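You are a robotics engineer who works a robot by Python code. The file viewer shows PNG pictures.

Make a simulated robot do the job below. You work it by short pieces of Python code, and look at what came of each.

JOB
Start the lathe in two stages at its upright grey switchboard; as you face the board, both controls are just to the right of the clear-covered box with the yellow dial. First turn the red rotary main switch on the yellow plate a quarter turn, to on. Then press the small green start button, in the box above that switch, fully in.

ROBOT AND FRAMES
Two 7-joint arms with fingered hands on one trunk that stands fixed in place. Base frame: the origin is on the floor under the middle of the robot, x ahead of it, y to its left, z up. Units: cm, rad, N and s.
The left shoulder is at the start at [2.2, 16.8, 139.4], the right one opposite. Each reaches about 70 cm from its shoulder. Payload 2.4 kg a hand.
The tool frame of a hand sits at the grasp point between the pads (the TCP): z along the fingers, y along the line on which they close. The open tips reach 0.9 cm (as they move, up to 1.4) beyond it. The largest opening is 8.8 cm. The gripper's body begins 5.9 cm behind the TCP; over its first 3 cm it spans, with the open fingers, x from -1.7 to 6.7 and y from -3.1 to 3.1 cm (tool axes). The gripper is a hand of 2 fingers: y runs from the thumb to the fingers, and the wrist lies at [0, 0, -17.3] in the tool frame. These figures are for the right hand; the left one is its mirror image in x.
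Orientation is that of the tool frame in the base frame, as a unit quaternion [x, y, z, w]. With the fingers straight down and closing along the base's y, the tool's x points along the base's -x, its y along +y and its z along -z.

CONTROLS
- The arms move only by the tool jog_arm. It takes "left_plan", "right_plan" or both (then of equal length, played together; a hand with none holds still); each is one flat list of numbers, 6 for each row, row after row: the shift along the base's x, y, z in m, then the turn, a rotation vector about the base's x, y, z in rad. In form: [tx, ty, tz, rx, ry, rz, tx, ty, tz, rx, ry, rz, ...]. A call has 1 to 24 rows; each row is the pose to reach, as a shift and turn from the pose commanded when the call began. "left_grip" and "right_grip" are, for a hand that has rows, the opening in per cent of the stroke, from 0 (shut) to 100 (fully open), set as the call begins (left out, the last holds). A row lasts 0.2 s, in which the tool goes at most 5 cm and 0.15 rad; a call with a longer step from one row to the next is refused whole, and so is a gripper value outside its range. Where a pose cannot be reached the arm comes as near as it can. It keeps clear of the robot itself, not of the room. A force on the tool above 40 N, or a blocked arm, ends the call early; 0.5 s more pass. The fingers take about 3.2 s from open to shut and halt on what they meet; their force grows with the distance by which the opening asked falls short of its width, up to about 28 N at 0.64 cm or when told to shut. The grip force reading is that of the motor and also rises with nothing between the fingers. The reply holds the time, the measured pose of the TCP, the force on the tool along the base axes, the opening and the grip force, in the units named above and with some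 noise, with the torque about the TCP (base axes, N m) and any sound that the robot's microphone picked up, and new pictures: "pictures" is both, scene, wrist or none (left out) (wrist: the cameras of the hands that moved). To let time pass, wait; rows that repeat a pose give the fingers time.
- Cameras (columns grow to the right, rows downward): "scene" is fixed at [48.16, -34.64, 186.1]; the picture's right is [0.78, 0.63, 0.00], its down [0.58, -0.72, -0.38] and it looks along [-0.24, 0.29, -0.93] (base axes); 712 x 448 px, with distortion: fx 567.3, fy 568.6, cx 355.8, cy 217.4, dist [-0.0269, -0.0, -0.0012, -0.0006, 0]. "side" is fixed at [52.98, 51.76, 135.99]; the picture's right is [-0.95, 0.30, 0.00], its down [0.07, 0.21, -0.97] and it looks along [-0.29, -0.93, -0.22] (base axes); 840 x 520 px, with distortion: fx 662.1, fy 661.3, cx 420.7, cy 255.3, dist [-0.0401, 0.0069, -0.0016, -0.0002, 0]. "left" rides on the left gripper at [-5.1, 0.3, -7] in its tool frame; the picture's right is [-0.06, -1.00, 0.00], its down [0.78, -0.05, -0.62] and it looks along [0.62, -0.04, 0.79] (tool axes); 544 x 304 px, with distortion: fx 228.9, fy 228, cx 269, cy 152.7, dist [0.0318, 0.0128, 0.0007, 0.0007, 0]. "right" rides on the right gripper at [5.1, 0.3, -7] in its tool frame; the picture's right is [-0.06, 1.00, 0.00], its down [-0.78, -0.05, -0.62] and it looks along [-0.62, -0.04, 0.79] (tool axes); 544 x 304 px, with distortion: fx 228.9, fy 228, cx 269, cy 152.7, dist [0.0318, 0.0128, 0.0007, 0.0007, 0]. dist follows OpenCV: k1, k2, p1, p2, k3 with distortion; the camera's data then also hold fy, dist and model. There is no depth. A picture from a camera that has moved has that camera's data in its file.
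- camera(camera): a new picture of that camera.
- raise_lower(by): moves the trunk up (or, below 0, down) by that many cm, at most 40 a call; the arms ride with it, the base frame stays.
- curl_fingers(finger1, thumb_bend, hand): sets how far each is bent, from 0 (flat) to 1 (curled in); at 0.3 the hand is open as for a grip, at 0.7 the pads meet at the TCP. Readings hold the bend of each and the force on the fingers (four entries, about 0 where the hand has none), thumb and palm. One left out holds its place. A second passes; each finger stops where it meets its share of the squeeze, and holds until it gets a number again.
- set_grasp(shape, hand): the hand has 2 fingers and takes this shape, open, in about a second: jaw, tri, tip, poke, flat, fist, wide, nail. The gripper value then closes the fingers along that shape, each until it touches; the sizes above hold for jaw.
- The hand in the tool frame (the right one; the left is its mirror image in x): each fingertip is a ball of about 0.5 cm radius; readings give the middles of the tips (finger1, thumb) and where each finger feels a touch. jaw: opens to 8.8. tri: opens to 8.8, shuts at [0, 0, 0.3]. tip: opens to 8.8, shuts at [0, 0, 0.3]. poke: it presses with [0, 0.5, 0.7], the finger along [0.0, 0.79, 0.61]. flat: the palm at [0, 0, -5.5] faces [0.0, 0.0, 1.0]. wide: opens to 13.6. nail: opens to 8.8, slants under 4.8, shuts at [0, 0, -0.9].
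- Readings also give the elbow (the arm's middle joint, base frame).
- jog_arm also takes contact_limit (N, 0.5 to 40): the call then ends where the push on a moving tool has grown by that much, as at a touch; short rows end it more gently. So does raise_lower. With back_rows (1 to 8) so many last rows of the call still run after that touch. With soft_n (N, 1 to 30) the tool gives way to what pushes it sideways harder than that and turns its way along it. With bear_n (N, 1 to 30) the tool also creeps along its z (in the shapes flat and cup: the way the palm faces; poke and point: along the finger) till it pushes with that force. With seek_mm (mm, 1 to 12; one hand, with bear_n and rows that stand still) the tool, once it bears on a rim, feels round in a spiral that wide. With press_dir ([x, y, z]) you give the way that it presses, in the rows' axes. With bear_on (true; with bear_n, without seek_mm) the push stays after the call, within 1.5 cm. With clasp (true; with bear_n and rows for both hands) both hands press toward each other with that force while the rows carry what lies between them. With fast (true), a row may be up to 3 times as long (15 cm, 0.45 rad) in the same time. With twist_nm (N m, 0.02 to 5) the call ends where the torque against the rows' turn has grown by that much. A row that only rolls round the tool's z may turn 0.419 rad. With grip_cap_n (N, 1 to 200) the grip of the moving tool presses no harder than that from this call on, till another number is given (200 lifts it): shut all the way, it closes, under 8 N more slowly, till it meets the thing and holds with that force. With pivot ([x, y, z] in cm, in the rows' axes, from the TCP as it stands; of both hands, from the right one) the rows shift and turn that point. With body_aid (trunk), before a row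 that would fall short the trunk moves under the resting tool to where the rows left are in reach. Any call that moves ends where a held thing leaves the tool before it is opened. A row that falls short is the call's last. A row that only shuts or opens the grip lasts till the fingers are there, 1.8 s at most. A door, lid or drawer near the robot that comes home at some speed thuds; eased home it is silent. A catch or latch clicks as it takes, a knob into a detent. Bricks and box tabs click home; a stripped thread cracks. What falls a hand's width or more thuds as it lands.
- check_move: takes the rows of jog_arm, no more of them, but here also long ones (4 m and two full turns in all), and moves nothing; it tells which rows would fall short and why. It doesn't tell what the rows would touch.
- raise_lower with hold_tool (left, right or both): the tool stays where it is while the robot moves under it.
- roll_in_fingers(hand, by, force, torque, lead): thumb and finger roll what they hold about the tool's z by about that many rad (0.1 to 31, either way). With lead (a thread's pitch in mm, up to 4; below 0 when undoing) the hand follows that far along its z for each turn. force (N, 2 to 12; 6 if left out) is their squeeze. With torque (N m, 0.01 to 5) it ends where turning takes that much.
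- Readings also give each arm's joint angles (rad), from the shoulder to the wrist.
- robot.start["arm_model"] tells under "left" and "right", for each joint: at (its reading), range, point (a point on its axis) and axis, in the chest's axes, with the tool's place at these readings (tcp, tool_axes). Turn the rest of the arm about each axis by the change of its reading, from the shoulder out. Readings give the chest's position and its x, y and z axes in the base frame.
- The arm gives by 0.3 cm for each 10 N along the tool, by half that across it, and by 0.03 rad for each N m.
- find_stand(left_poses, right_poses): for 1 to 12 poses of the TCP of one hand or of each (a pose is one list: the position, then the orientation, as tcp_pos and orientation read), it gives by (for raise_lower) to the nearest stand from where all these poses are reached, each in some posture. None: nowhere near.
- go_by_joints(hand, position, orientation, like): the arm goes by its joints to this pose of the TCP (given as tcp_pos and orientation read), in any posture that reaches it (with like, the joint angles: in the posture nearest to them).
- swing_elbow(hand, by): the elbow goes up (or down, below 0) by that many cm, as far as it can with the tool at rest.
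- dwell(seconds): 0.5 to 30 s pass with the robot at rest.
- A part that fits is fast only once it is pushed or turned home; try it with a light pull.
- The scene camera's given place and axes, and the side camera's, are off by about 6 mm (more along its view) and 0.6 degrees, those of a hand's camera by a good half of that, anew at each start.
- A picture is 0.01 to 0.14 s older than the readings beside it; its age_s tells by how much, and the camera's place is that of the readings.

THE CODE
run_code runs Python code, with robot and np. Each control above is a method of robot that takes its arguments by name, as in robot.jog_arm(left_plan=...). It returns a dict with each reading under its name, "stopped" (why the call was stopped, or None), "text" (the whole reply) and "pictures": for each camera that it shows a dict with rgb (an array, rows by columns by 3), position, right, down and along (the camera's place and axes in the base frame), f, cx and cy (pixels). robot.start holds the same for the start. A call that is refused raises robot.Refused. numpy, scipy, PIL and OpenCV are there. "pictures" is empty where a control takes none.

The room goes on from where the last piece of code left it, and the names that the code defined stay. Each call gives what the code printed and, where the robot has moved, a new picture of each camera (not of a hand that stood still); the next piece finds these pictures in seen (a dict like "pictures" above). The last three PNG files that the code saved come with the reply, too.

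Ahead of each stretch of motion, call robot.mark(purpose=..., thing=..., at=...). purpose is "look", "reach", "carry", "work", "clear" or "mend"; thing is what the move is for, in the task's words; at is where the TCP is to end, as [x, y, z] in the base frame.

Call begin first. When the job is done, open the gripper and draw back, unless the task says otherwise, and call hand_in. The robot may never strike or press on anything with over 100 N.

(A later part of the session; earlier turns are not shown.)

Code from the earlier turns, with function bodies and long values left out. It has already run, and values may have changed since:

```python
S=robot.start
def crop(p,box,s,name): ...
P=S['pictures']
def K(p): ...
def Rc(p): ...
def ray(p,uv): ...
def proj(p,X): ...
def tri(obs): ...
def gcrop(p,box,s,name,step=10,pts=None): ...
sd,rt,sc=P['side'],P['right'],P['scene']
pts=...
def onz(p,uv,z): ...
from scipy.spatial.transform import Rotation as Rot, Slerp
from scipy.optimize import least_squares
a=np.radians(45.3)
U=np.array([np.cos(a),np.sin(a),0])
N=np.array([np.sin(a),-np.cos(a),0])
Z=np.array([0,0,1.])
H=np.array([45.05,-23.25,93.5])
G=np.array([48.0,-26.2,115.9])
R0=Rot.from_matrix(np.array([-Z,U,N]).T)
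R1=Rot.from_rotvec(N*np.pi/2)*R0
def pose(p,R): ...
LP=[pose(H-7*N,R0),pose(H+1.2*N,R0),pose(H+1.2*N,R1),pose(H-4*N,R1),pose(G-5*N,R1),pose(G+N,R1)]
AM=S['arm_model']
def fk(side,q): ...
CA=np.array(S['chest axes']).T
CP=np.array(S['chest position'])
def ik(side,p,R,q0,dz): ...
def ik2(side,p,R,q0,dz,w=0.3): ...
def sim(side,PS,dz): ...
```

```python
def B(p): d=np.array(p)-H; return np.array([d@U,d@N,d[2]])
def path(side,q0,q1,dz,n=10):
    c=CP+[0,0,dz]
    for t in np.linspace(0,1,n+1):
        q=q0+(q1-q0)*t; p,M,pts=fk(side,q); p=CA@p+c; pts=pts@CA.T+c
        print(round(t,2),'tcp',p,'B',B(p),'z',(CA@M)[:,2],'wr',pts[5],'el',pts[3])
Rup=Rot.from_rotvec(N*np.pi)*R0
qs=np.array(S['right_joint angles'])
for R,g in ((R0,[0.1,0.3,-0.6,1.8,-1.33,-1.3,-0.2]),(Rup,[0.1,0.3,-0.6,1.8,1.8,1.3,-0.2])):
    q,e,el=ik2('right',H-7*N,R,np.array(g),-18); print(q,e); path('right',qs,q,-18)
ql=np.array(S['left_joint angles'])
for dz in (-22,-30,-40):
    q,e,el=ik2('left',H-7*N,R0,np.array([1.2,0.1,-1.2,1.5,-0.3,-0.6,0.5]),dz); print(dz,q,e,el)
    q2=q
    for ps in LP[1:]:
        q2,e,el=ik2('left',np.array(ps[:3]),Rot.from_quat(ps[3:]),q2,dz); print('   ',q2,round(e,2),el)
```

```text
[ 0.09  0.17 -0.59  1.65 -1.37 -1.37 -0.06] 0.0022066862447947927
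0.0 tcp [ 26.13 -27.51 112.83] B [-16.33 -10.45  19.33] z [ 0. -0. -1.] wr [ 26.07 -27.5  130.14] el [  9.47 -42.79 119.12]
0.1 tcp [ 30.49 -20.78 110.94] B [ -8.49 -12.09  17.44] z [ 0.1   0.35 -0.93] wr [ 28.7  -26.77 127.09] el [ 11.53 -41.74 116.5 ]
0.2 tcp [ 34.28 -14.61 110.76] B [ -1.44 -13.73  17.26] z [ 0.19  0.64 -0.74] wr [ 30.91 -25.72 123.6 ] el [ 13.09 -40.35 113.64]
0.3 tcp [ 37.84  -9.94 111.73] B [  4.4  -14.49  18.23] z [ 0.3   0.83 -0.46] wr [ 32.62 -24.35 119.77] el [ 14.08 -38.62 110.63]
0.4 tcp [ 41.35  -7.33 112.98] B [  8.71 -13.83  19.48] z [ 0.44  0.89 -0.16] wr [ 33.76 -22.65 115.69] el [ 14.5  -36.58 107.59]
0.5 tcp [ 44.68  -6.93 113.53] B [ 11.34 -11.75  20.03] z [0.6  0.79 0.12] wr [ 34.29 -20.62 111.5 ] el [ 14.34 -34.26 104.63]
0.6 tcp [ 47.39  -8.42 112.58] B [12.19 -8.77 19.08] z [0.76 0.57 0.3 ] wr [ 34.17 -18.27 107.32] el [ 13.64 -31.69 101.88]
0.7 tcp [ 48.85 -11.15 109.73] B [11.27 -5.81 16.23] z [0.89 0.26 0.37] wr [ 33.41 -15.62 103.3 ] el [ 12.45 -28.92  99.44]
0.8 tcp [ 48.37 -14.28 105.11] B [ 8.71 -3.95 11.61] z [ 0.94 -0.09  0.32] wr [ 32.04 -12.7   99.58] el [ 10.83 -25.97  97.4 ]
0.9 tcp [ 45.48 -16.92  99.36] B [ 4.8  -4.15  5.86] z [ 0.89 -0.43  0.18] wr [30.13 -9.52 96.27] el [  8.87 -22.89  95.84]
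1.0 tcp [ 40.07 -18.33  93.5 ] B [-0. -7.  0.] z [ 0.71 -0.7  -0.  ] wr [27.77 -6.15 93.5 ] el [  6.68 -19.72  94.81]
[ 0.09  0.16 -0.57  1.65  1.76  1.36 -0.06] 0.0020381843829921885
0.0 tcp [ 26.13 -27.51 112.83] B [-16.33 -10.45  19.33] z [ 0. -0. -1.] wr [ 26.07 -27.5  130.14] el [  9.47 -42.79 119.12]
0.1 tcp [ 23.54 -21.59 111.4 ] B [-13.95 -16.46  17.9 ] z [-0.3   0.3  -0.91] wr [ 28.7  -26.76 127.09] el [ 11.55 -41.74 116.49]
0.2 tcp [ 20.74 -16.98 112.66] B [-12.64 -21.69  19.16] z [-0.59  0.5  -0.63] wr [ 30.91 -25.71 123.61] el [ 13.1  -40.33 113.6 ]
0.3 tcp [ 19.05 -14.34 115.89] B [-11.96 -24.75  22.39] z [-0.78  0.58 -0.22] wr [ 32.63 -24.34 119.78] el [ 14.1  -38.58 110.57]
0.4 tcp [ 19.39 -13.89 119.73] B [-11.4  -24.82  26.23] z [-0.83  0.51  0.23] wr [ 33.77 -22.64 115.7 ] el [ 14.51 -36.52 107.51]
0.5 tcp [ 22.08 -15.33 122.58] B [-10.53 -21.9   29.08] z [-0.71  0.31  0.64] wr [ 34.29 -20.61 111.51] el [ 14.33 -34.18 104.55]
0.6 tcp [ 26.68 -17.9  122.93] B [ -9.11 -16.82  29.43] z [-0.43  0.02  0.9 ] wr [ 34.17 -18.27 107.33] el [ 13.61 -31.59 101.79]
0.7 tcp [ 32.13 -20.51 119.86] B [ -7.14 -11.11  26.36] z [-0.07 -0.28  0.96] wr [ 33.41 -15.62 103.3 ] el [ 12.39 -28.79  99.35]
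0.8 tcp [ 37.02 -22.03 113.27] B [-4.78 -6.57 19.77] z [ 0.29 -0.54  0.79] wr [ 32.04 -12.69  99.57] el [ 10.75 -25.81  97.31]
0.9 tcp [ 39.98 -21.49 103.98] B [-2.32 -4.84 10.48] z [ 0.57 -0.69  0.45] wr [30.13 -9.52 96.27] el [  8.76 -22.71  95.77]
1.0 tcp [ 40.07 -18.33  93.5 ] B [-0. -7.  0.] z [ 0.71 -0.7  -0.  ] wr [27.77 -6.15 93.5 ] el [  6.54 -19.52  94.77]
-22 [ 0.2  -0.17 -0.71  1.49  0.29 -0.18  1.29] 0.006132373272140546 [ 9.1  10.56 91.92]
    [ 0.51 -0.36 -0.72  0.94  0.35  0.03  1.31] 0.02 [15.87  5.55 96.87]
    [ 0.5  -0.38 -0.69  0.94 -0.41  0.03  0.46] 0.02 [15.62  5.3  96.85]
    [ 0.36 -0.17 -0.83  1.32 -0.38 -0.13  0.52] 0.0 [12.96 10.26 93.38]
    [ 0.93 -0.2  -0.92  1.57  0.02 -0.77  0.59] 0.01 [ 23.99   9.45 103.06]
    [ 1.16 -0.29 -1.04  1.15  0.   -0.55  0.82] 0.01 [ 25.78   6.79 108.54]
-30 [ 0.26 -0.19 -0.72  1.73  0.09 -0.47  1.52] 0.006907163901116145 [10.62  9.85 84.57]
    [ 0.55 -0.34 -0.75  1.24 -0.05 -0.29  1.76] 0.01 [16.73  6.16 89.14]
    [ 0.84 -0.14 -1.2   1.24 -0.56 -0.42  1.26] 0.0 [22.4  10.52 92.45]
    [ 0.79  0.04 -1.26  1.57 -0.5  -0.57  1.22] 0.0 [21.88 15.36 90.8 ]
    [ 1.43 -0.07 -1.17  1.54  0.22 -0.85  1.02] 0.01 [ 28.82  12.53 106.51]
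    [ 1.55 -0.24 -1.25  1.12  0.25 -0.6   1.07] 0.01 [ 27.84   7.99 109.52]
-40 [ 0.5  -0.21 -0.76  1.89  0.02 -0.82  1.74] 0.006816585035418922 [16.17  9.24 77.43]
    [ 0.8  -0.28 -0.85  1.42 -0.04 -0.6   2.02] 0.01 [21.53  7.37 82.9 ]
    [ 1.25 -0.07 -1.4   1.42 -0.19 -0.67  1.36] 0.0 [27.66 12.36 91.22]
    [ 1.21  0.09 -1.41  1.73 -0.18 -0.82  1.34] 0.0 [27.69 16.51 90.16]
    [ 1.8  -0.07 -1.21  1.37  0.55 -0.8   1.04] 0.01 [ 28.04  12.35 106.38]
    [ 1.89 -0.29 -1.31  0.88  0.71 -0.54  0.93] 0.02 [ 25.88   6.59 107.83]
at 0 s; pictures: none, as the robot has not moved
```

```python
def rows(p0,Rs,PS):
    out=[]
    for p,R in PS: out+=list((np.array(p)-p0)/100)+list((R*Rs.inv()).as_rotvec())
    return [float(x) for x in out]
def jpath(side,qs_,dz,n):
    from scipy.interpolate import CubicSpline
    qs_=np.array(qs_); cs=CubicSpline(np.linspace(0,1,len(qs_)),qs_,bc_type='natural')
    off=np.array(S[side+'_tcp_pos'])-(CA@fk(side,qs_[0])[0]+CP); out=[]
    for t in np.linspace(0,1,n+1)[1:]:
        p,M,_=fk(side,cs(t)); out.append((CA@p+CP+[0,0,dz]+off*(1-t),Rot.from_matrix(CA@M)))
    return out
def chk(side,PS,dz):
    p0=np.array(S[side+'_tcp_pos'])+[0,0,dz]; Rs=Rot.from_quat(S[side+'_orientation'])
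    try: print(side,dz,robot.check_move(**{side+'_plan':rows(p0,Rs,PS)})['text'])
    except robot.Refused as e: print('refused',e)
def tail(Ra):
    Rb=Rot.from_rotvec(N*np.pi/2)*Ra; Rm=Rot.from_rotvec(N*np.pi/4)*Ra
    return [(H+1.2*N,Ra),(H+1.2*N,Rm),(H+1.2*N,Rb),(H-3*N,Rb),(G-6*N,Rb),(G+.3*N,Rb)]
for dz in (-15,-20):
    q,e,el=ik2('right',H-7*N,R0,np.array([0.1,0.3,-0.6,1.8,-1.33,-1.3,-0.2]),dz)
    chk('right',jpath('right',[qs,q],dz,16)+tail(R0),dz)
    q,e,el=ik2('right',H-7*N,Rup,np.array([0.1,0.3,-0.6,1.8,1.8,1.3,-0.2]),dz)
    qm=(qs+q)/2; qm[5]=0.6
    chk('right',jpath('right',[qs,qm,q],dz,16)+tail(Rup),dz)
for dz in (-30,-35,-40):
    q,e,el=ik2('left',H-7*N,Rup,np.array([1.1,0.1,-1.4,1.8,-0.2,-0.8,-0.3]),dz); print(q,e)
    chk('left',jpath('left',[ql,q],dz,16)+tail(Rup),dz)
```

```text
right -15 every row is in reach
right fingertips at the last pose, as now bent (base frame): [[48.3, -26.5, 135.8], [48.3, -26.4, 126.0]]
right -15 right hand would fall short: row 13, 14, 15, 16, 17, 18, 19, 20, 21, 22 (row 13: the arm would meet the other arm; short by 1.4 cm and 1.955 rad; another posture of the arm reaches the last pose; with body_aid the robot looks for a place from which the rows are in reach)
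right fingertips at the last pose, as now bent (base frame): [[48.3, -26.5, 126.0], [48.3, -26.4, 135.8]]
right -20 every row is in reach
right fingertips at the last pose, as now bent (base frame): [[48.3, -26.5, 140.8], [48.3, -26.4, 131.0]]
right -20 right hand would fall short: row 13, 14, 15, 16, 17, 18, 19, 20, 21, 22 (row 13: the arm would meet the other arm; short by 1.6 cm and 2.321 rad; another posture of the arm reaches the last pose; with body_aid the robot looks for a place from which the rows are in reach)
right fingertips at the last pose, as now bent (base frame): [[48.3, -26.5, 131.0], [48.3, -26.4, 140.8]]
[ 0.88  0.16 -1.41  1.73 -0.54 -0.7  -0.19] 0.0041118718336249456
left -30 every row is in reach
left fingertips at the last pose, as now bent (base frame): [[48.4, -26.5, 141.0], [48.3, -26.5, 150.9]]
[ 1.01  0.16 -1.4   1.83 -0.35 -0.8  -0.27] 0.0013624524534202346
left -35 every row is in reach
left fingertips at the last pose, as now bent (base frame): [[48.4, -26.5, 146.0], [48.3, -26.5, 155.9]]
[ 1.14  0.16 -1.37  1.89 -0.18 -0.89 -0.32] 0.0010119879937206685
left -40 every row is in reach
left fingertips at the last pose, as now bent (base frame): [[48.4, -26.5, 151.0], [48.3, -26.5, 160.9]]
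at 0 s; pictures: scene, side
```

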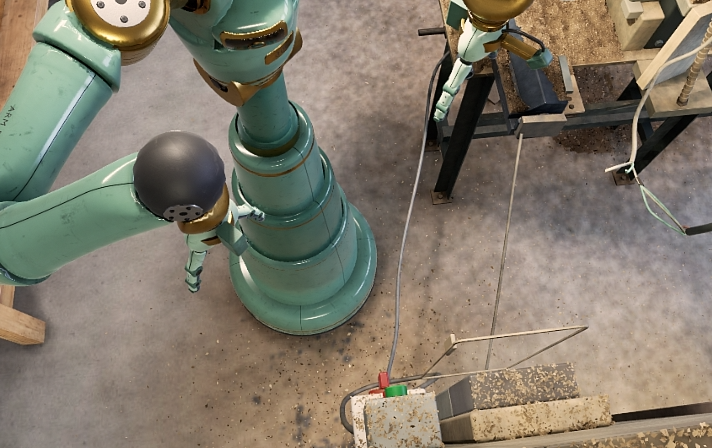

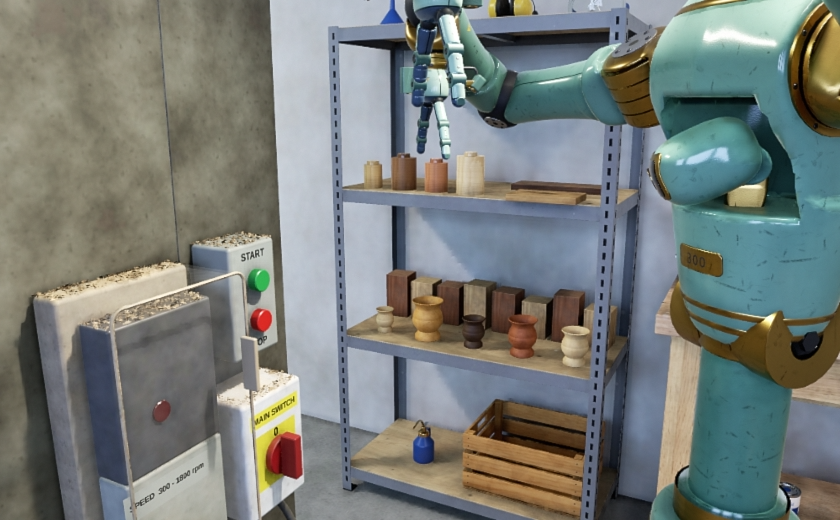

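```python
from scipy.optimize import minimize
dz=-13
qe,e,el=ik2('right',H-7*N,R0,np.array([0.1,0.3,-0.6,1.8,-1.33,-1.3,-0.2]),dz); print(qe,e,el)
p00=np.array(S['right_tcp_pos'])+[0,0,dz]; R00=Rot.from_quat(S['right_orientation'])
def cost(qm):
    PS=[(p00,R00)]+jpath('right',[qs,qm,qe],dz,10); c=0
    for (a_,Ra),(b_,Rb) in zip(PS[:-1],PS[1:]):
        c+=np.sum((a_-b_)**2)+(18*(Rb*Ra.inv()).magnitude())**2+3*max(0,B(b_)[1]+7)**2
    return c+30*np.sum((qm-(qs+qe)/2)**2)
r=minimize(cost,(qs+qe)/2,method='L-BFGS-B',bounds=[(a_+.2,b_-.2) for a_,b_ in AM['right']['range']],options={'maxiter':25}); qm=r.x; print(qm)
AP=jpath('right',[qs,qm,qe],dz,18); prev=(p00,R00)
for p,R in AP:
    print(p,B(p),R.as_matrix()[:,2],round(np.linalg.norm(p-prev[0]),1),round((R*prev[1].inv()).magnitude(),3)); prev=(p,R)
T=[(H+N,R0),(H+N,Rot.from_rotvec(N*np.pi/4)*R0),(H+N,R1),(H-3*N,R1),(G-6*N,R0),(G+.3*N,R0)]
chk('right',AP+T,dz)
```

```text
[ 0.12  0.15 -0.62  1.42 -1.42 -1.37  0.15] 0.005147294581819414 [  7.25 -19.18  99.86]
[-0.36  0.67  0.03  2.07 -2.22  0.61  1.48]
[ 29.15 -25.7  114.48] [-12.93  -9.58  20.98] [ 0.08  0.09 -0.99] 4.7 0.148
[ 31.24 -23.8  111.31] [-10.11  -9.43  17.81] [ 0.16  0.19 -0.97] 4.2 0.14
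[ 32.81 -22.3  108.28] [-7.94 -9.37 14.78] [ 0.24  0.28 -0.93] 3.7 0.132
[ 33.91 -21.32 105.46] [-6.46 -9.28 11.96] [ 0.33  0.34 -0.88] 3.2 0.124
[ 34.59 -20.85 102.88] [-5.65 -9.12  9.38] [ 0.42  0.39 -0.82] 2.7 0.118
[ 34.92 -20.81 100.58] [-5.39 -8.92  7.08] [ 0.51  0.41 -0.76] 2.3 0.115
[ 35.   -21.01  98.62] [-5.48 -8.72  5.12] [ 0.6   0.42 -0.68] 2.0 0.117
[ 34.99 -21.26  97.07] [-5.66 -8.55  3.57] [ 0.68  0.41 -0.6 ] 1.6 0.123
[ 35.09 -21.38  96.03] [-5.68 -8.39  2.53] [ 0.77  0.4  -0.5 ] 1.1 0.134
[ 35.45 -21.32  95.55] [-5.38 -8.18  2.05] [ 0.85  0.37 -0.39] 0.6 0.148
[ 36.11 -21.17  95.54] [-4.81 -7.82  2.04] [ 0.92  0.31 -0.25] 0.7 0.162
[ 36.98 -21.09  95.82] [-4.14 -7.26  2.32] [ 0.97  0.22 -0.11] 0.9 0.174
[ 37.93 -21.11  96.15] [-3.49 -6.57  2.65] [1.   0.09 0.01] 1.0 0.181
[ 38.84 -21.18  96.26] [-2.89 -5.87  2.76] [ 0.99 -0.07  0.1 ] 0.9 0.185
[ 39.61 -21.1   95.97] [-2.3  -5.38  2.47] [ 0.96 -0.25  0.14] 0.8 0.185
[ 40.13 -20.67  95.29] [-1.62 -5.31  1.79] [ 0.9  -0.42  0.13] 1.0 0.188
[ 40.32 -19.74  94.37] [-0.83 -5.83  0.87] [ 0.81 -0.58  0.08] 1.3 0.195
[ 40.07 -18.33  93.5 ] [-0. -7.  0.] [ 0.71 -0.7  -0.  ] 1.7 0.208
right -13 right hand would fall short: row 16 (row 16: the arm would meet the robot's body; short by 0.5 cm and 0.087 rad; another posture of the arm reaches the last pose; with body_aid the robot looks for a place from which the rows are in reach)
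right fingertips at the last pose, as now bent (base frame): [[51.8, -23.0, 128.9], [44.8, -29.9, 128.9]]
at 0 s; pictures: scene, side
```

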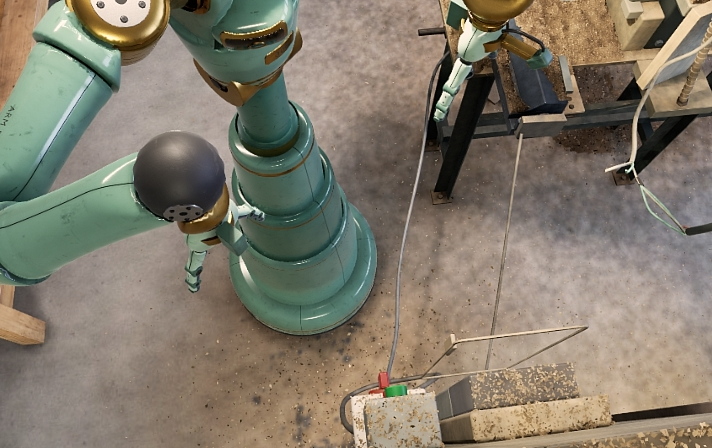

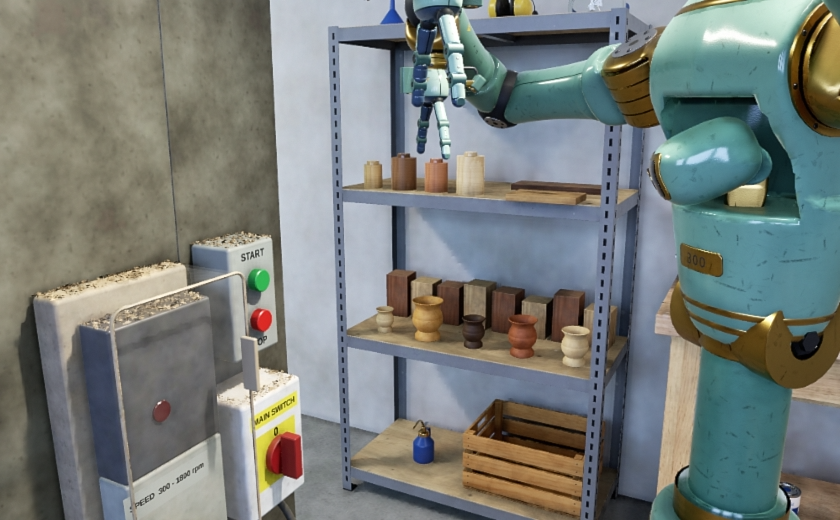

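```python
def resample(PS,n,w=30):
    s=[0]
    for (a_,Ra),(b_,Rb) in zip(PS[:-1],PS[1:]): s.append(s[-1]+max(np.linalg.norm(a_-b_),w*(Rb*Ra.inv()).magnitude())+1e-6)
    s=np.array(s); sl=Slerp(s,Rot.concatenate([R for _,R in PS])); X=np.array([p for p,_ in PS])
    return [(np.array([np.interp(t,s,X[:,i]) for i in range(3)]),sl(min(t,s[-1]))) for t in np.linspace(0,s[-1],n+1)[1:]]
def bez(C,t):
    C=[np.array(c,float) for c in C]
    while len(C)>1: C=[a_*(1-t)+b_*t for a_,b_ in zip(C[:-1],C[1:])]
    return C[0]
def W(u,n,z): return H+u*U+n*N+z*Z
def approach(p00,R00,ypk,um):
    PS=[]
    for t in np.linspace(0,1,61):
        p=bez([p00,W(um,-11,3),W(0,-9,0),W(0,-5,0)],t)
        rv=bez([np.zeros(3),(Rot.from_euler('z',ypk,degrees=True)*Rot.from_euler('y',-75,degrees=True)*Rot.from_euler('z',-ypk*.6,degrees=True)).as_rotvec(),(R0*R00.inv()).as_rotvec()],t)
        PS.append((p,Rot.from_rotvec(rv)*R00))
    return PS
for dz in (-13,-17):
  for ypk in (35,50,65):
    for um in (-6,-1):
        p00=np.array(S['right_tcp_pos'])+[0,0,dz]
        A=resample(approach(p00,R00,ypk,um),18)
        print(ypk,um,round(max((b_[1]*a_[1].inv()).magnitude() for a_,b_ in zip(A[:-1],A[1:])),3),robot.check_move(right_plan=rows(p00,R00,A+T))['text'].split('\n')[0][:200],dz)
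```

```text
35 -6 0.116 right hand would fall short: row 10, 11, 12, 13, 14, 15, 16, 17, 18, 19, 20, 21, 22, 23, 24 (row 10: the arm would meet the robot's body; short by 0.9 cm and 0.07 rad; another posture of the arm reach -13
35 -1 0.116 right hand would fall short: row 9, 10, 11, 12, 13, 14, 15, 16, 17, 18, 19, 20, 21, 22, 23, 24 (row 9: joint 5 at its end (1 is at the shoulder); short by 1.4 cm and 0.087 rad; another posture of the  -13
50 -6 0.121 right hand would fall short: row 11, 12, 13, 14, 15, 16, 17, 18, 19, 20, 21, 22, 23, 24 (row 11: the arm would meet the robot's body; short by 0.7 cm and 0.087 rad; another posture of the arm reaches  -13
50 -1 0.121 right hand would fall short: row 11, 12, 13, 14, 15, 16, 17, 18, 19, 20, 21, 22, 23, 24 (row 11: the arm would meet the robot's body; short by 0.9 cm and 0.122 rad; another posture of the arm reaches  -13
65 -6 0.127 right hand would fall short: row 11, 12, 13, 14, 15, 16, 17, 18, 19, 20, 21, 22, 23, 24 (row 11: the arm would meet the robot's body; short by 0.4 cm and 0.052 rad; another posture of the arm reaches  -13
65 -1 0.127 right hand would fall short: row 11, 12, 13, 14, 15, 16, 17, 18, 19, 20, 21, 22, 23, 24 (row 11: the arm would meet the robot's body; short by 0.5 cm and 0.087 rad; another posture of the arm reaches  -13
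35 -6 0.116 right hand would fall short: row 10, 11, 12, 13, 14, 15, 16, 17, 18, 19, 20, 21, 22, 23, 24 (row 10: the arm would meet the robot's body; short by 1.2 cm and 0.087 rad; another posture of the arm reac -17
35 -1 0.116 right hand would fall short: row 9, 10, 11, 12, 13, 14, 15, 16, 17, 18, 19, 20, 21, 22, 23, 24 (row 9: joint 5 at its end (1 is at the shoulder); short by 1.3 cm and 0.087 rad; another posture of the  -17
50 -6 0.121 right hand would fall short: row 11, 12, 13, 14, 15, 16, 17, 18, 19, 20, 21, 22, 23, 24 (row 11: the arm would meet the robot's body; short by 0.9 cm and 0.122 rad; another posture of the arm reaches  -17
50 -1 0.121 right hand would fall short: row 10, 11, 12, 13, 14, 15, 16, 17, 18, 19, 20, 21, 22, 23, 24 (row 10: the arm would meet the robot's body; short by 0.4 cm and 0.052 rad; another posture of the arm reac -17
65 -6 0.127 right hand would fall short: row 11, 12, 13, 14, 15, 16, 17, 18, 19, 20, 21, 22, 23, 24 (row 11: the arm would meet the robot's body; short by 0.6 cm and 0.087 rad; another posture of the arm reaches  -17
65 -1 0.127 right hand would fall short: row 11, 12, 13, 14, 15, 16, 17, 18, 19, 20, 21, 22, 23, 24 (row 11: the arm would meet the robot's body; short by 0.7 cm and 0.122 rad; another posture of the arm reaches  -17
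at 0 s; pictures: scene, side
```

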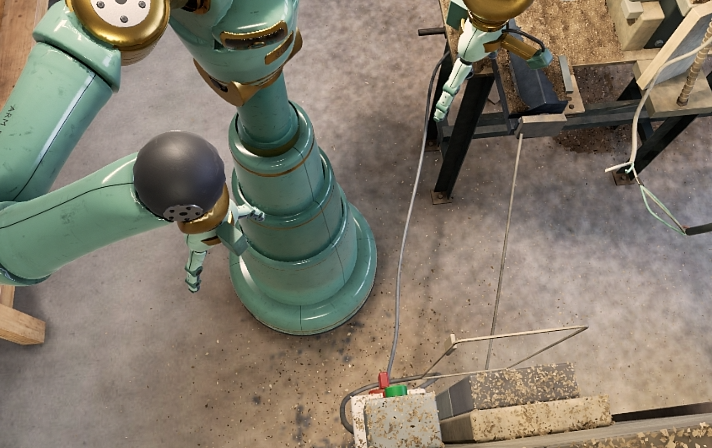

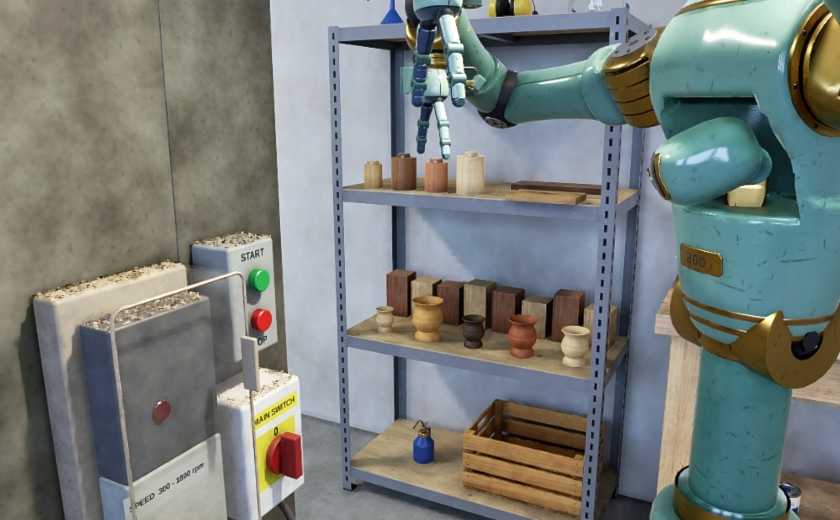

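```python
qm_opt=qm.copy()
cands={}
for dz in (-13,-17):
  p00=np.array(S['right_tcp_pos'])+[0,0,dz]
  qe,e,el=ik2('right',H-5*N,R0,np.array([0.3,0.3,-0.8,1.6,-1.6,-1.3,0.2]),dz); print(qe,el)
  for w in (0.3,0.5,0.7,0.85):
    qm=(qs+qe)/2*(1-w)+qm_opt*w
    J=[(p00,R00)]+jpath('right',[qs,qm,qe],dz,60)
    # keep off the board: n rises steadily to -5
    J=[(p-N*max(0,B(p)[1]-(-5-6*(1-i/60))),R) if i else (p,R) for i,(p,R) in enumerate(J)]
    A=resample(J,18); cands[dz,w]=J
    L=sum(np.linalg.norm(a_[0]-b_[0]) for a_,b_ in zip(J[:-1],J[1:]))
    print(dz,w,round(L,1),'umax',round(max(B(p)[0] for p,_ in J),1),round(max((b_[1]*a_[1].inv()).magnitude() for a_,b_ in zip(A[:-1],A[1:])),3),robot.check_move(right_plan=rows(p00,R00,A+T))['text'].split('\n')[0][:200])
```

```text
[ 0.17  0.19 -0.63  1.38 -1.36 -1.36  0.17] [  8.55 -20.17 100.25]
-13 0.3 46.3 umax 8.8 0.194 every row is in reach
-13 0.5 39.7 umax 5.6 0.183 every row is in reach
-13 0.7 34.2 umax 1.9 0.172 every row is in reach
-13 0.85 32.2 umax -0.0 0.163 right hand would fall short: row 16 (row 16: the arm would meet the robot's body; short by 1.0 cm and 0.157 rad; another posture of the arm reaches the last pose; with body_aid the robot looks for a p
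[ 0.15  0.22 -0.61  1.57 -1.31 -1.38  0.  ] [  8.14 -20.98  96.28]
-17 0.3 45.3 umax 8.7 0.201 every row is in reach
-17 0.5 38.4 umax 5.8 0.19 every row is in reach
-17 0.7 33.1 umax 2.2 0.177 right hand would fall short: row 15 (row 15: the arm would meet the robot's body; short by 0.5 cm and 0.087 rad; another posture of the arm reaches the last pose; with body_aid the robot looks for a p
-17 0.85 32.2 umax 0.0 0.168 every row is in reach
at 0 s; pictures: scene, side
```

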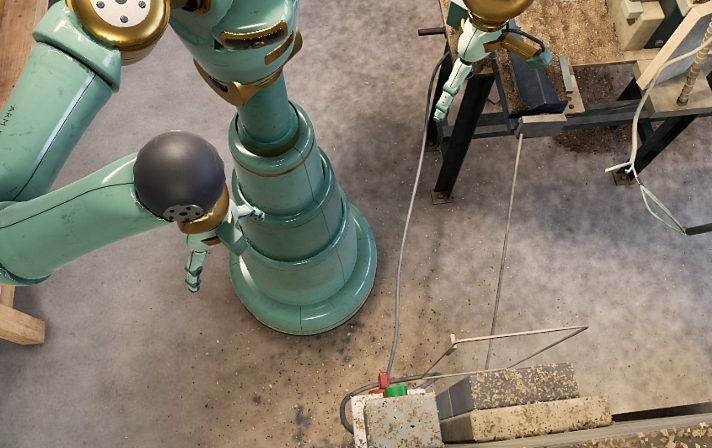

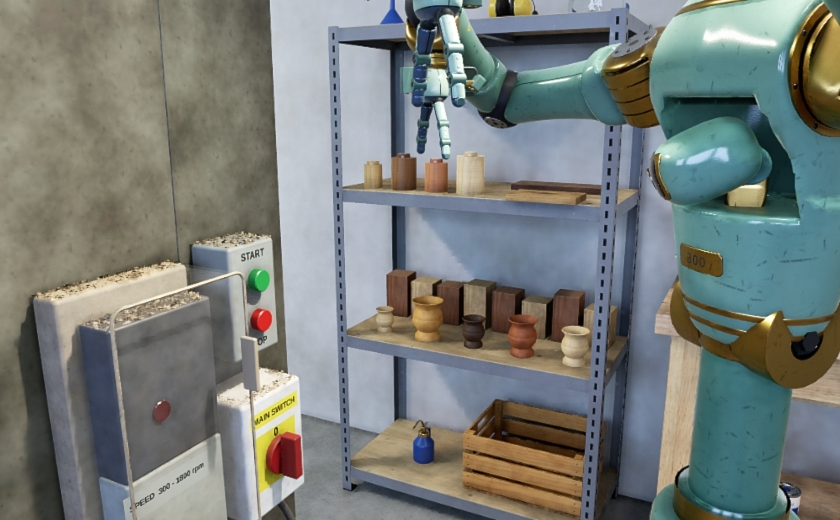

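```python
robot.mark(purpose="reach",thing="red rotary main switch",at=[float(x) for x in H+N])
r=robot.raise_lower(by=-13); print(r['text'])
```

```text
clock: 2.1
left_tcp_pos: [35.78, 0.75, 123.93]
left_orientation: [-0.002, 1.0, 0.001, 0.0]
left_wrist_force: [0.4, 0.5, -0.3]
left_moment: [-0.02, 0.0, -0.01]
left_finger_gap: 8.77
left_finger_force: 0.0
left_shape: jaw
left_bend: [0.3, 0.3]
left_finger forces: [0.1, 0.1, 0.0, 0.0, 0.0, 0.1]
left_fingertips: [[-0.07, 4.96, 0.22], [0.04, -5.03, 0.3]]
left_joint angles: [1.843, 0.347, -1.325, 1.655, -1.309, 1.869, -0.194]
left_elbow: [28.37, 23.52, 133.29]
right_tcp_pos: [26.39, -27.72, 117.84]
right_orientation: [0.0, 1.0, 0.001, -0.002]
right_wrist_force: [0.2, 0.2, 0.3]
right_moment: [0.0, 0.02, 0.02]
right_finger_gap: 8.81
right_finger_force: 0.1
right_shape: jaw
right_bend: [0.3, 0.3]
right_finger forces: [0.1, 0.1, 0.1, 0.0, 0.0, 0.0]
right_fingertips: [[0.02, 4.96, 0.45], [0.05, -4.96, 0.3]]
right_joint angles: [0.953, 1.368, -0.469, 2.262, -1.363, 2.0, 2.44]
right_elbow: [9.82, -43.12, 124.04]
trunk travel left (down, up): [-49.3, 35.7]
chest position: [1.16, -0.16, 126.34]
chest axes: [[0.9994, 0.0, -0.0347], [0.0, 1.0, 0.0013], [0.0347, -0.0013, 0.9994]]
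at 2 s; pictures: scene, right, left, side
```

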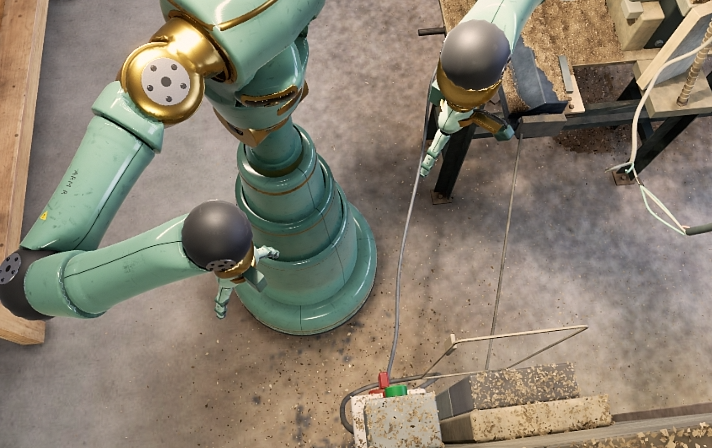

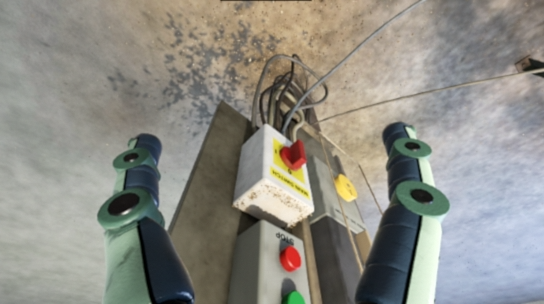

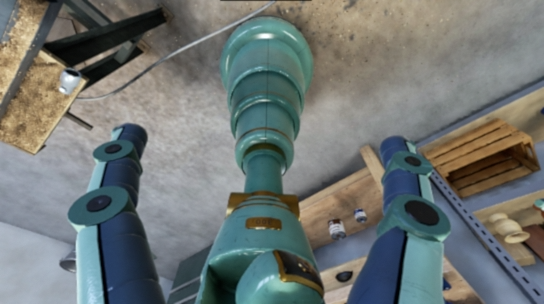

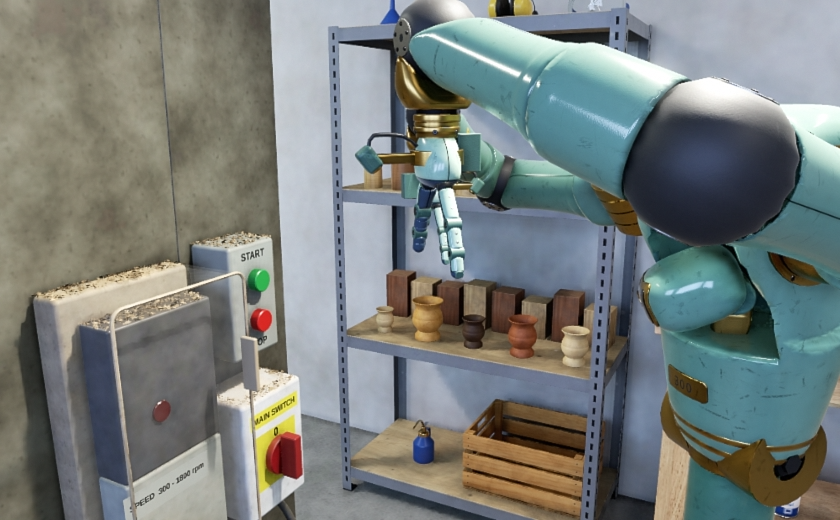

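```python
rt1=seen['right']
dz=-13
p00=np.array(r['right_tcp_pos']); R00=Rot.from_quat(r['right_orientation'])
qe,e,el=ik2('right',H-5*N,R0,np.array([0.3,0.3,-0.8,1.6,-1.6,-1.3,0.2]),dz)
for w in (0.5,0.6,0.7):
    qm=(qs+qe)/2*(1-w)+qm_opt*w
    J=[(p00,R00)]+jpath('right',[qs,qm,qe],dz,60); J[-1]=(H-5*N,R0)
    J=[(p-N*max(0,B(p)[1]-(-5-5.3*(1-i/60))),R) if i else (p,R) for i,(p,R) in enumerate(J)]
    A=resample(J,24); cands[w]=A; A_=[(p00,R00)]+A
    print(w,round(max((b_[1]*a_[1].inv()).magnitude() for a_,b_ in zip(A_[:-1],A_[1:])),3),round(max(np.linalg.norm(b_[0]-a_[0]) for a_,b_ in zip(A_[:-1],A_[1:])),2),robot.check_move(right_plan=rows(p00,R00,A))['text'].split('\n')[0][:200])
    print(robot.check_move(right_plan=rows(p00,R00,resample(J,18)+T))['text'].split('\n')[0][:200])
for p,R in cands[0.6]: print(p,B(p),R.as_matrix()[:,2],R.as_matrix()[:,0])
```

```text
0.5 0.137 3.28 every row is in reach
every row is in reach
0.6 0.133 3.36 right hand would fall short: row 20 (row 20: the arm would meet the robot's body; short by 0.6 cm and 0.07 rad; another posture of the arm reaches the last pose; with body_aid the robot looks for a pl
right hand would fall short: row 15 (row 15: the arm would meet the robot's body; short by 0.6 cm and 0.07 rad; another posture of the arm reaches the last pose; with body_aid the robot looks for a pl
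0.7 0.129 3.44 every row is in reach
every row is in reach
[ 28.36 -25.77 115.94] [-13.53 -10.09  22.44] [ 0.05  0.1  -0.99] [-1.   -0.07 -0.06]
[ 30.31 -23.9  114.17] [-10.83 -10.02  20.67] [ 0.11  0.2  -0.97] [-0.98 -0.13 -0.13]
[ 32.01 -21.97 112.48] [ -8.26 -10.17  18.98] [ 0.16  0.3  -0.94] [-0.96 -0.17 -0.22]
[ 33.59 -20.15 110.88] [ -5.85 -10.33  17.38] [ 0.22  0.39 -0.89] [-0.93 -0.18 -0.31]
[ 35.05 -18.51 109.38] [ -3.67 -10.44  15.88] [ 0.28  0.48 -0.83] [-0.9  -0.18 -0.41]
[ 36.39 -17.13 108.01] [ -1.74 -10.45  14.51] [ 0.35  0.56 -0.75] [-0.85 -0.15 -0.51]
[ 37.63 -16.07 106.78] [ -0.12 -10.32  13.28] [ 0.43  0.61 -0.66] [-0.79 -0.11 -0.6 ]
[ 38.75 -15.35 105.69] [  1.19 -10.03  12.19] [ 0.51  0.65 -0.57] [-0.72 -0.05 -0.69]
[ 39.77 -14.96 104.76] [ 2.18 -9.58 11.26] [ 0.59  0.66 -0.47] [-0.64  0.02 -0.77]
[ 40.68 -14.87 104.  ] [ 2.88 -9.   10.5 ] [ 0.67  0.65 -0.36] [-0.54  0.09 -0.84]
[ 41.51 -15.02 103.4 ] [ 3.36 -8.31  9.9 ] [ 0.74  0.61 -0.26] [-0.44  0.15 -0.89]
[ 42.26 -15.34 102.94] [ 3.66 -7.55  9.44] [ 0.81  0.56 -0.16] [-0.33  0.21 -0.92]
[ 42.6  -15.47 102.56] [ 3.81 -7.21  9.06] [ 0.87  0.49 -0.07] [-0.22  0.26 -0.94]
[ 42.76 -15.63 102.18] [ 3.81 -6.99  8.68] [0.92 0.39 0.01] [-0.12  0.29 -0.95]
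[ 42.83 -15.88 101.75] [ 3.68 -6.77  8.25] [0.96 0.29 0.08] [-0.02  0.3  -0.95]
[ 42.8  -16.21 101.2 ] [ 3.42 -6.55  7.7 ] [0.98 0.17 0.12] [ 0.07  0.3  -0.95]
[ 42.71 -16.6  100.51] [ 3.08 -6.34  7.01] [0.99 0.04 0.16] [ 0.14  0.29 -0.95]
[ 42.57 -17.04  99.66] [ 2.67 -6.13  6.16] [ 0.98 -0.09  0.17] [ 0.19  0.25 -0.95]
[ 42.41 -17.5   98.69] [ 2.23 -5.93  5.19] [ 0.96 -0.21  0.16] [ 0.21  0.21 -0.95]
[ 42.23 -17.96  97.63] [ 1.77 -5.73  4.13] [ 0.93 -0.33  0.14] [ 0.21  0.17 -0.96]
[ 42.04 -18.42  96.53] [ 1.32 -5.54  3.03] [ 0.89 -0.44  0.11] [ 0.19  0.12 -0.98]
[ 41.86 -18.87  95.44] [ 0.87 -5.35  1.94] [ 0.84 -0.54  0.08] [ 0.14  0.07 -0.99]
[ 41.68 -19.3   94.42] [ 0.43 -5.17  0.92] [ 0.78 -0.63  0.04] [ 0.08  0.03 -1.  ]
[ 41.5  -19.73  93.5 ] [-0. -5.  0.] [ 0.71 -0.7  -0.  ] [ 0.  0. -1.]
at 2 s; pictures: scene, side
```

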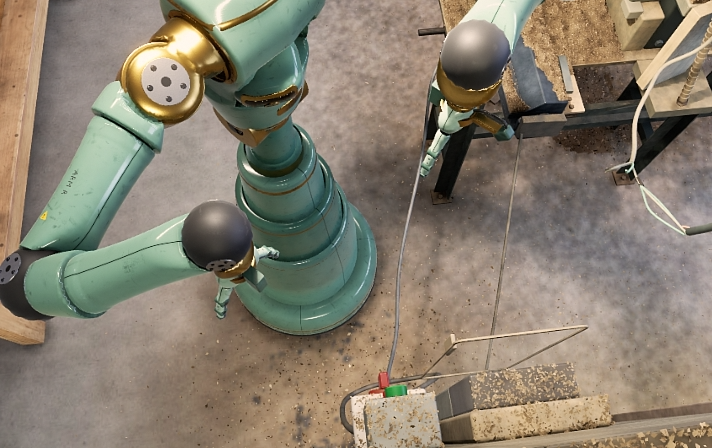

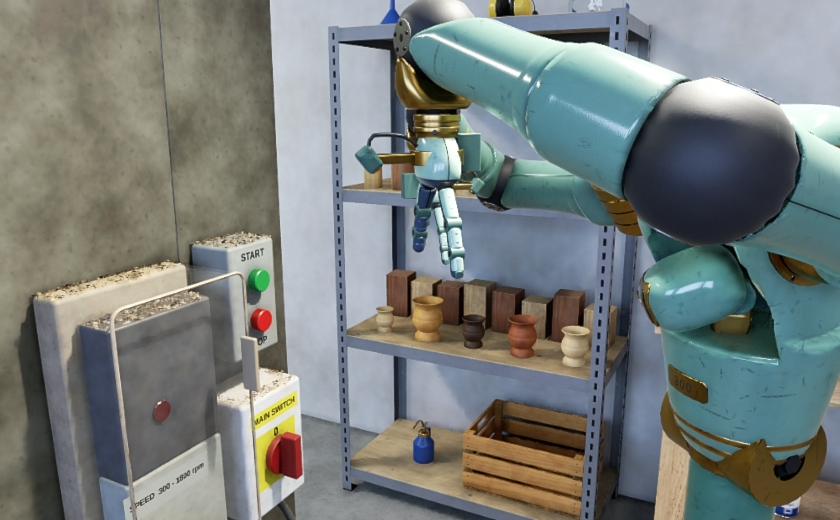

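```python
def show(r):
    print('\n'.join(l for l in r['text'].split('\n') if not l.startswith('left_')))
    print('B',B(r['right_tcp_pos']),'rot vs R0 (U,N,Z deg)',np.degrees(np.array([U,N,Z])@(Rot.from_quat(r['right_orientation'])*R0.inv()).as_rotvec()),'F(U,N,Z)',np.array([U,N,Z])@r['right_wrist_force'],'M',np.array([U,N,Z])@r['right_moment'],'stopped',r['stopped'])
r=robot.jog_arm(right_plan=rows(p00,R00,cands[0.5]),right_grip=36); show(r)
cmd=cands[0.5][-1]
```

```text
clock: 9.5
right_tcp_pos: [41.62, -19.71, 93.42]
right_orientation: [0.269, 0.653, -0.27, 0.655]
right_wrist_force: [-0.9, 0.5, 0.3]
right_moment: [0.02, -0.01, 0.03]
right_finger_gap: 3.12
right_finger_force: 0.1
right_shape: jaw
right_bend: [0.56, 0.56]
right_finger forces: [0.0, 0.0, 0.0, 0.1, 0.0, 0.1]
right_fingertips: [[0.02, 2.1, 0.37], [0.03, -2.28, 0.37]]
right_joint angles: [0.744, 0.456, -1.632, 1.417, -0.579, -1.927, 0.529]
right_elbow: [19.27, -26.04, 106.83]
right joints allow a turn about the tool's z of: [2.793, -3.665]
trunk travel left (down, up): [-49.3, 35.7]
chest position: [1.26, -0.08, 126.32]
chest axes: [[0.9994, 0.0, -0.0351], [0.0, 1.0, 0.0003], [0.0351, -0.0003, 0.9994]]
B [ 0.1  -4.93 -0.08] rot vs R0 (U,N,Z deg) [-0.18 -0.01 -0.09] F(U,N,Z) [-0.28 -0.99  0.3 ] M [0.01 0.02 0.03] stopped None
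at 9 s; pictures: scene, right, side
```

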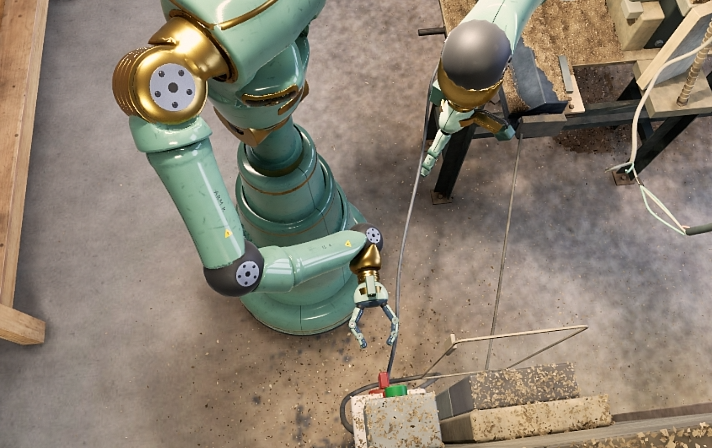

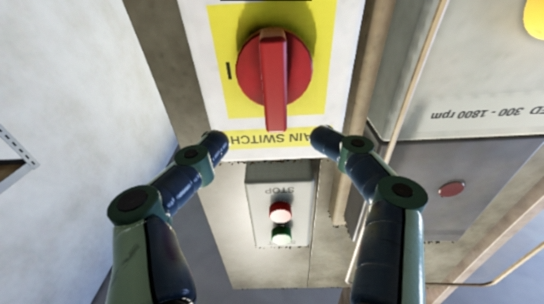

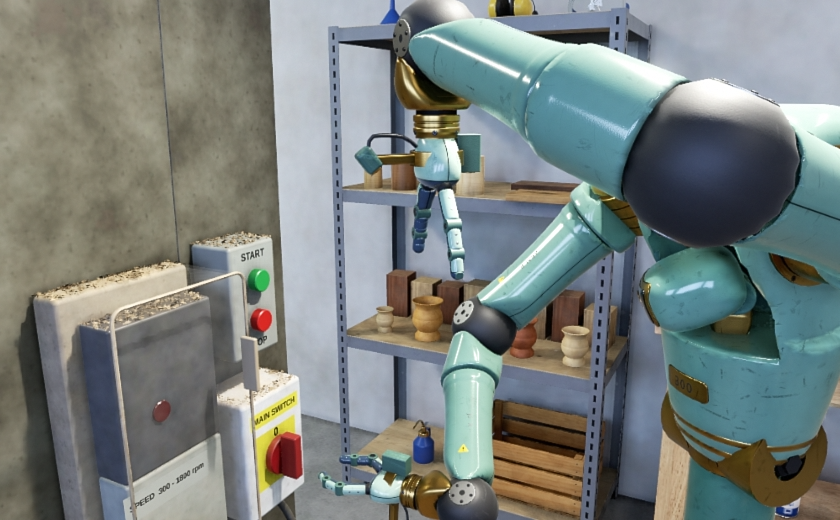

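```python
rt2=seen['right']; sd2=seen['side']; sc2=seen['scene']; r2=r
def tips(r): return np.array(r['right_tcp_pos'])+Rot.from_quat(r['right_orientation']).apply(r['right_fingertips'])
mod=[W(u,n,z) for u in(-.6,.6) for n in (0,2.4) for z in (-2.8,2.8)]+[G]+list(tips(r))
gcrop(rt2,(190,0,360,170),6,'a.png',pts=proj(rt2,mod))
gcrop(rt2,(235,160,325,260),10,'b.png',pts=proj(rt2,mod))
gcrop(sd2,(250,420,390,510),8,'c.png',pts=proj(sd2,mod))
print(proj(sc2,tips(r)))
```

```text
[[395.36 343.84]
 [368.53 346.87]]
at 9 s; pictures: a.png, b.png, c.png
```

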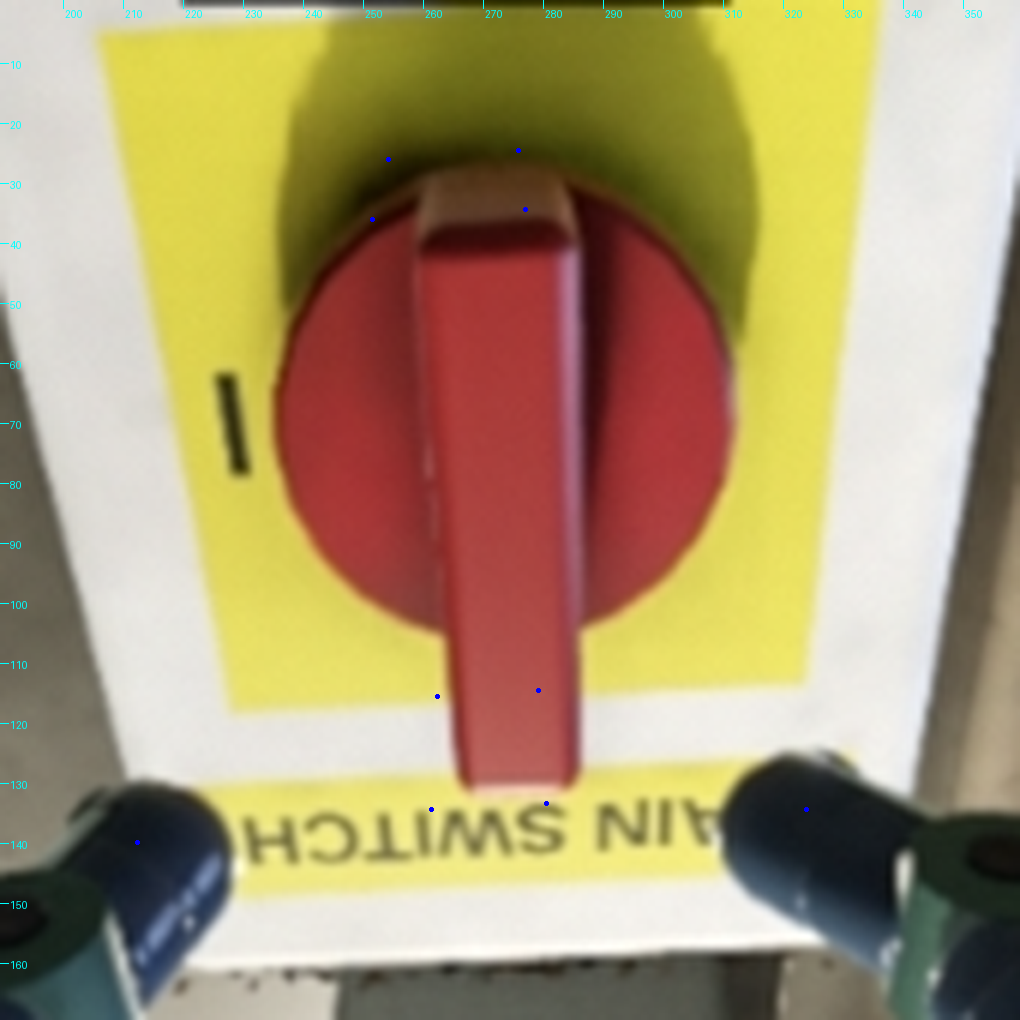

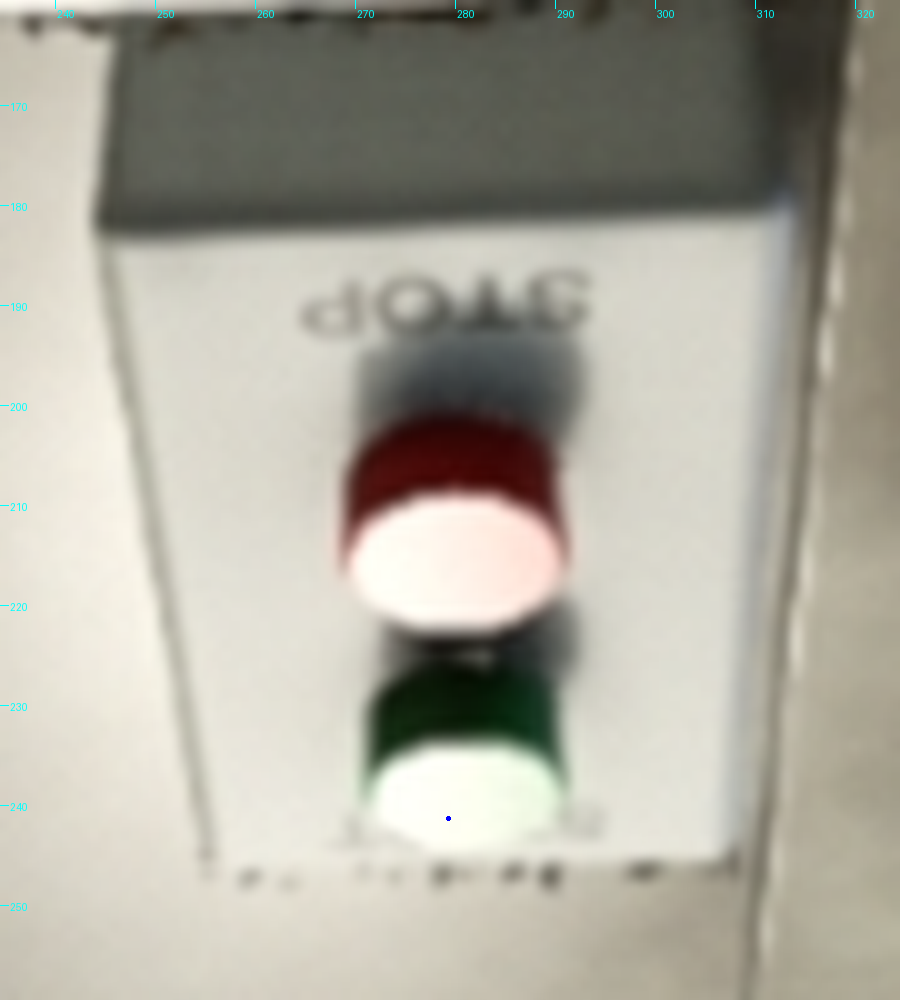

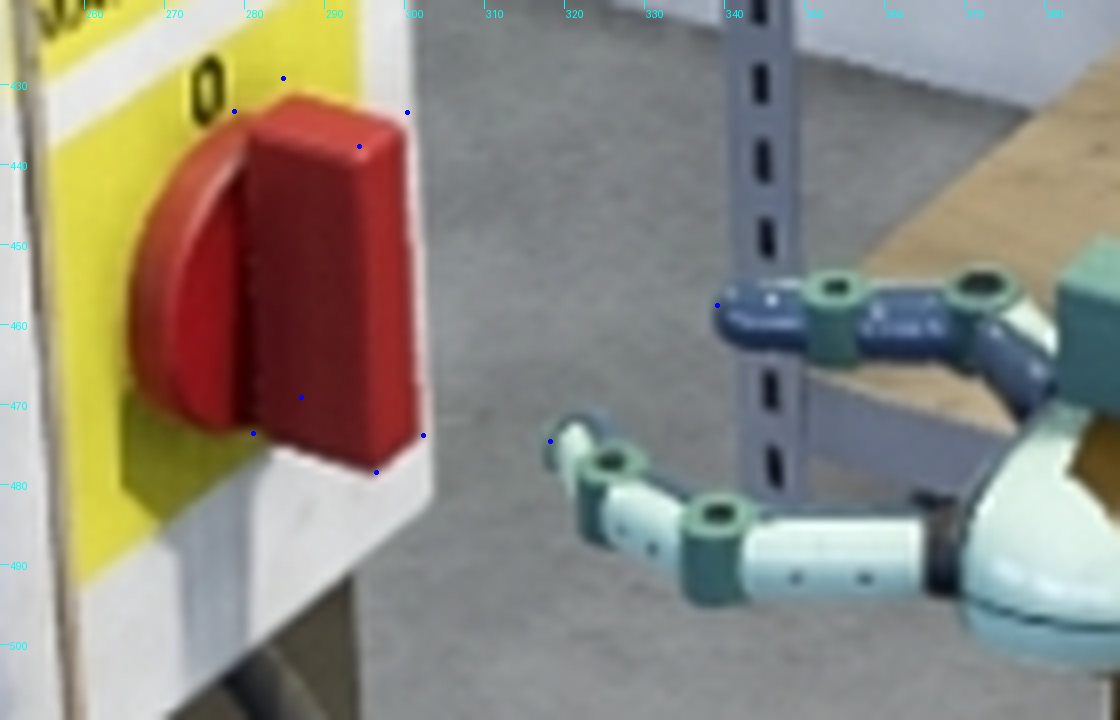

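```python
gcrop(rt1,(225,115,325,235),9,'a.png',pts=proj(rt1,mod))
gcrop(sc2,(335,300,425,410),9,'b.png',pts=proj(sc2,mod))
```

```text
at 9 s; pictures: a.png, b.png
```

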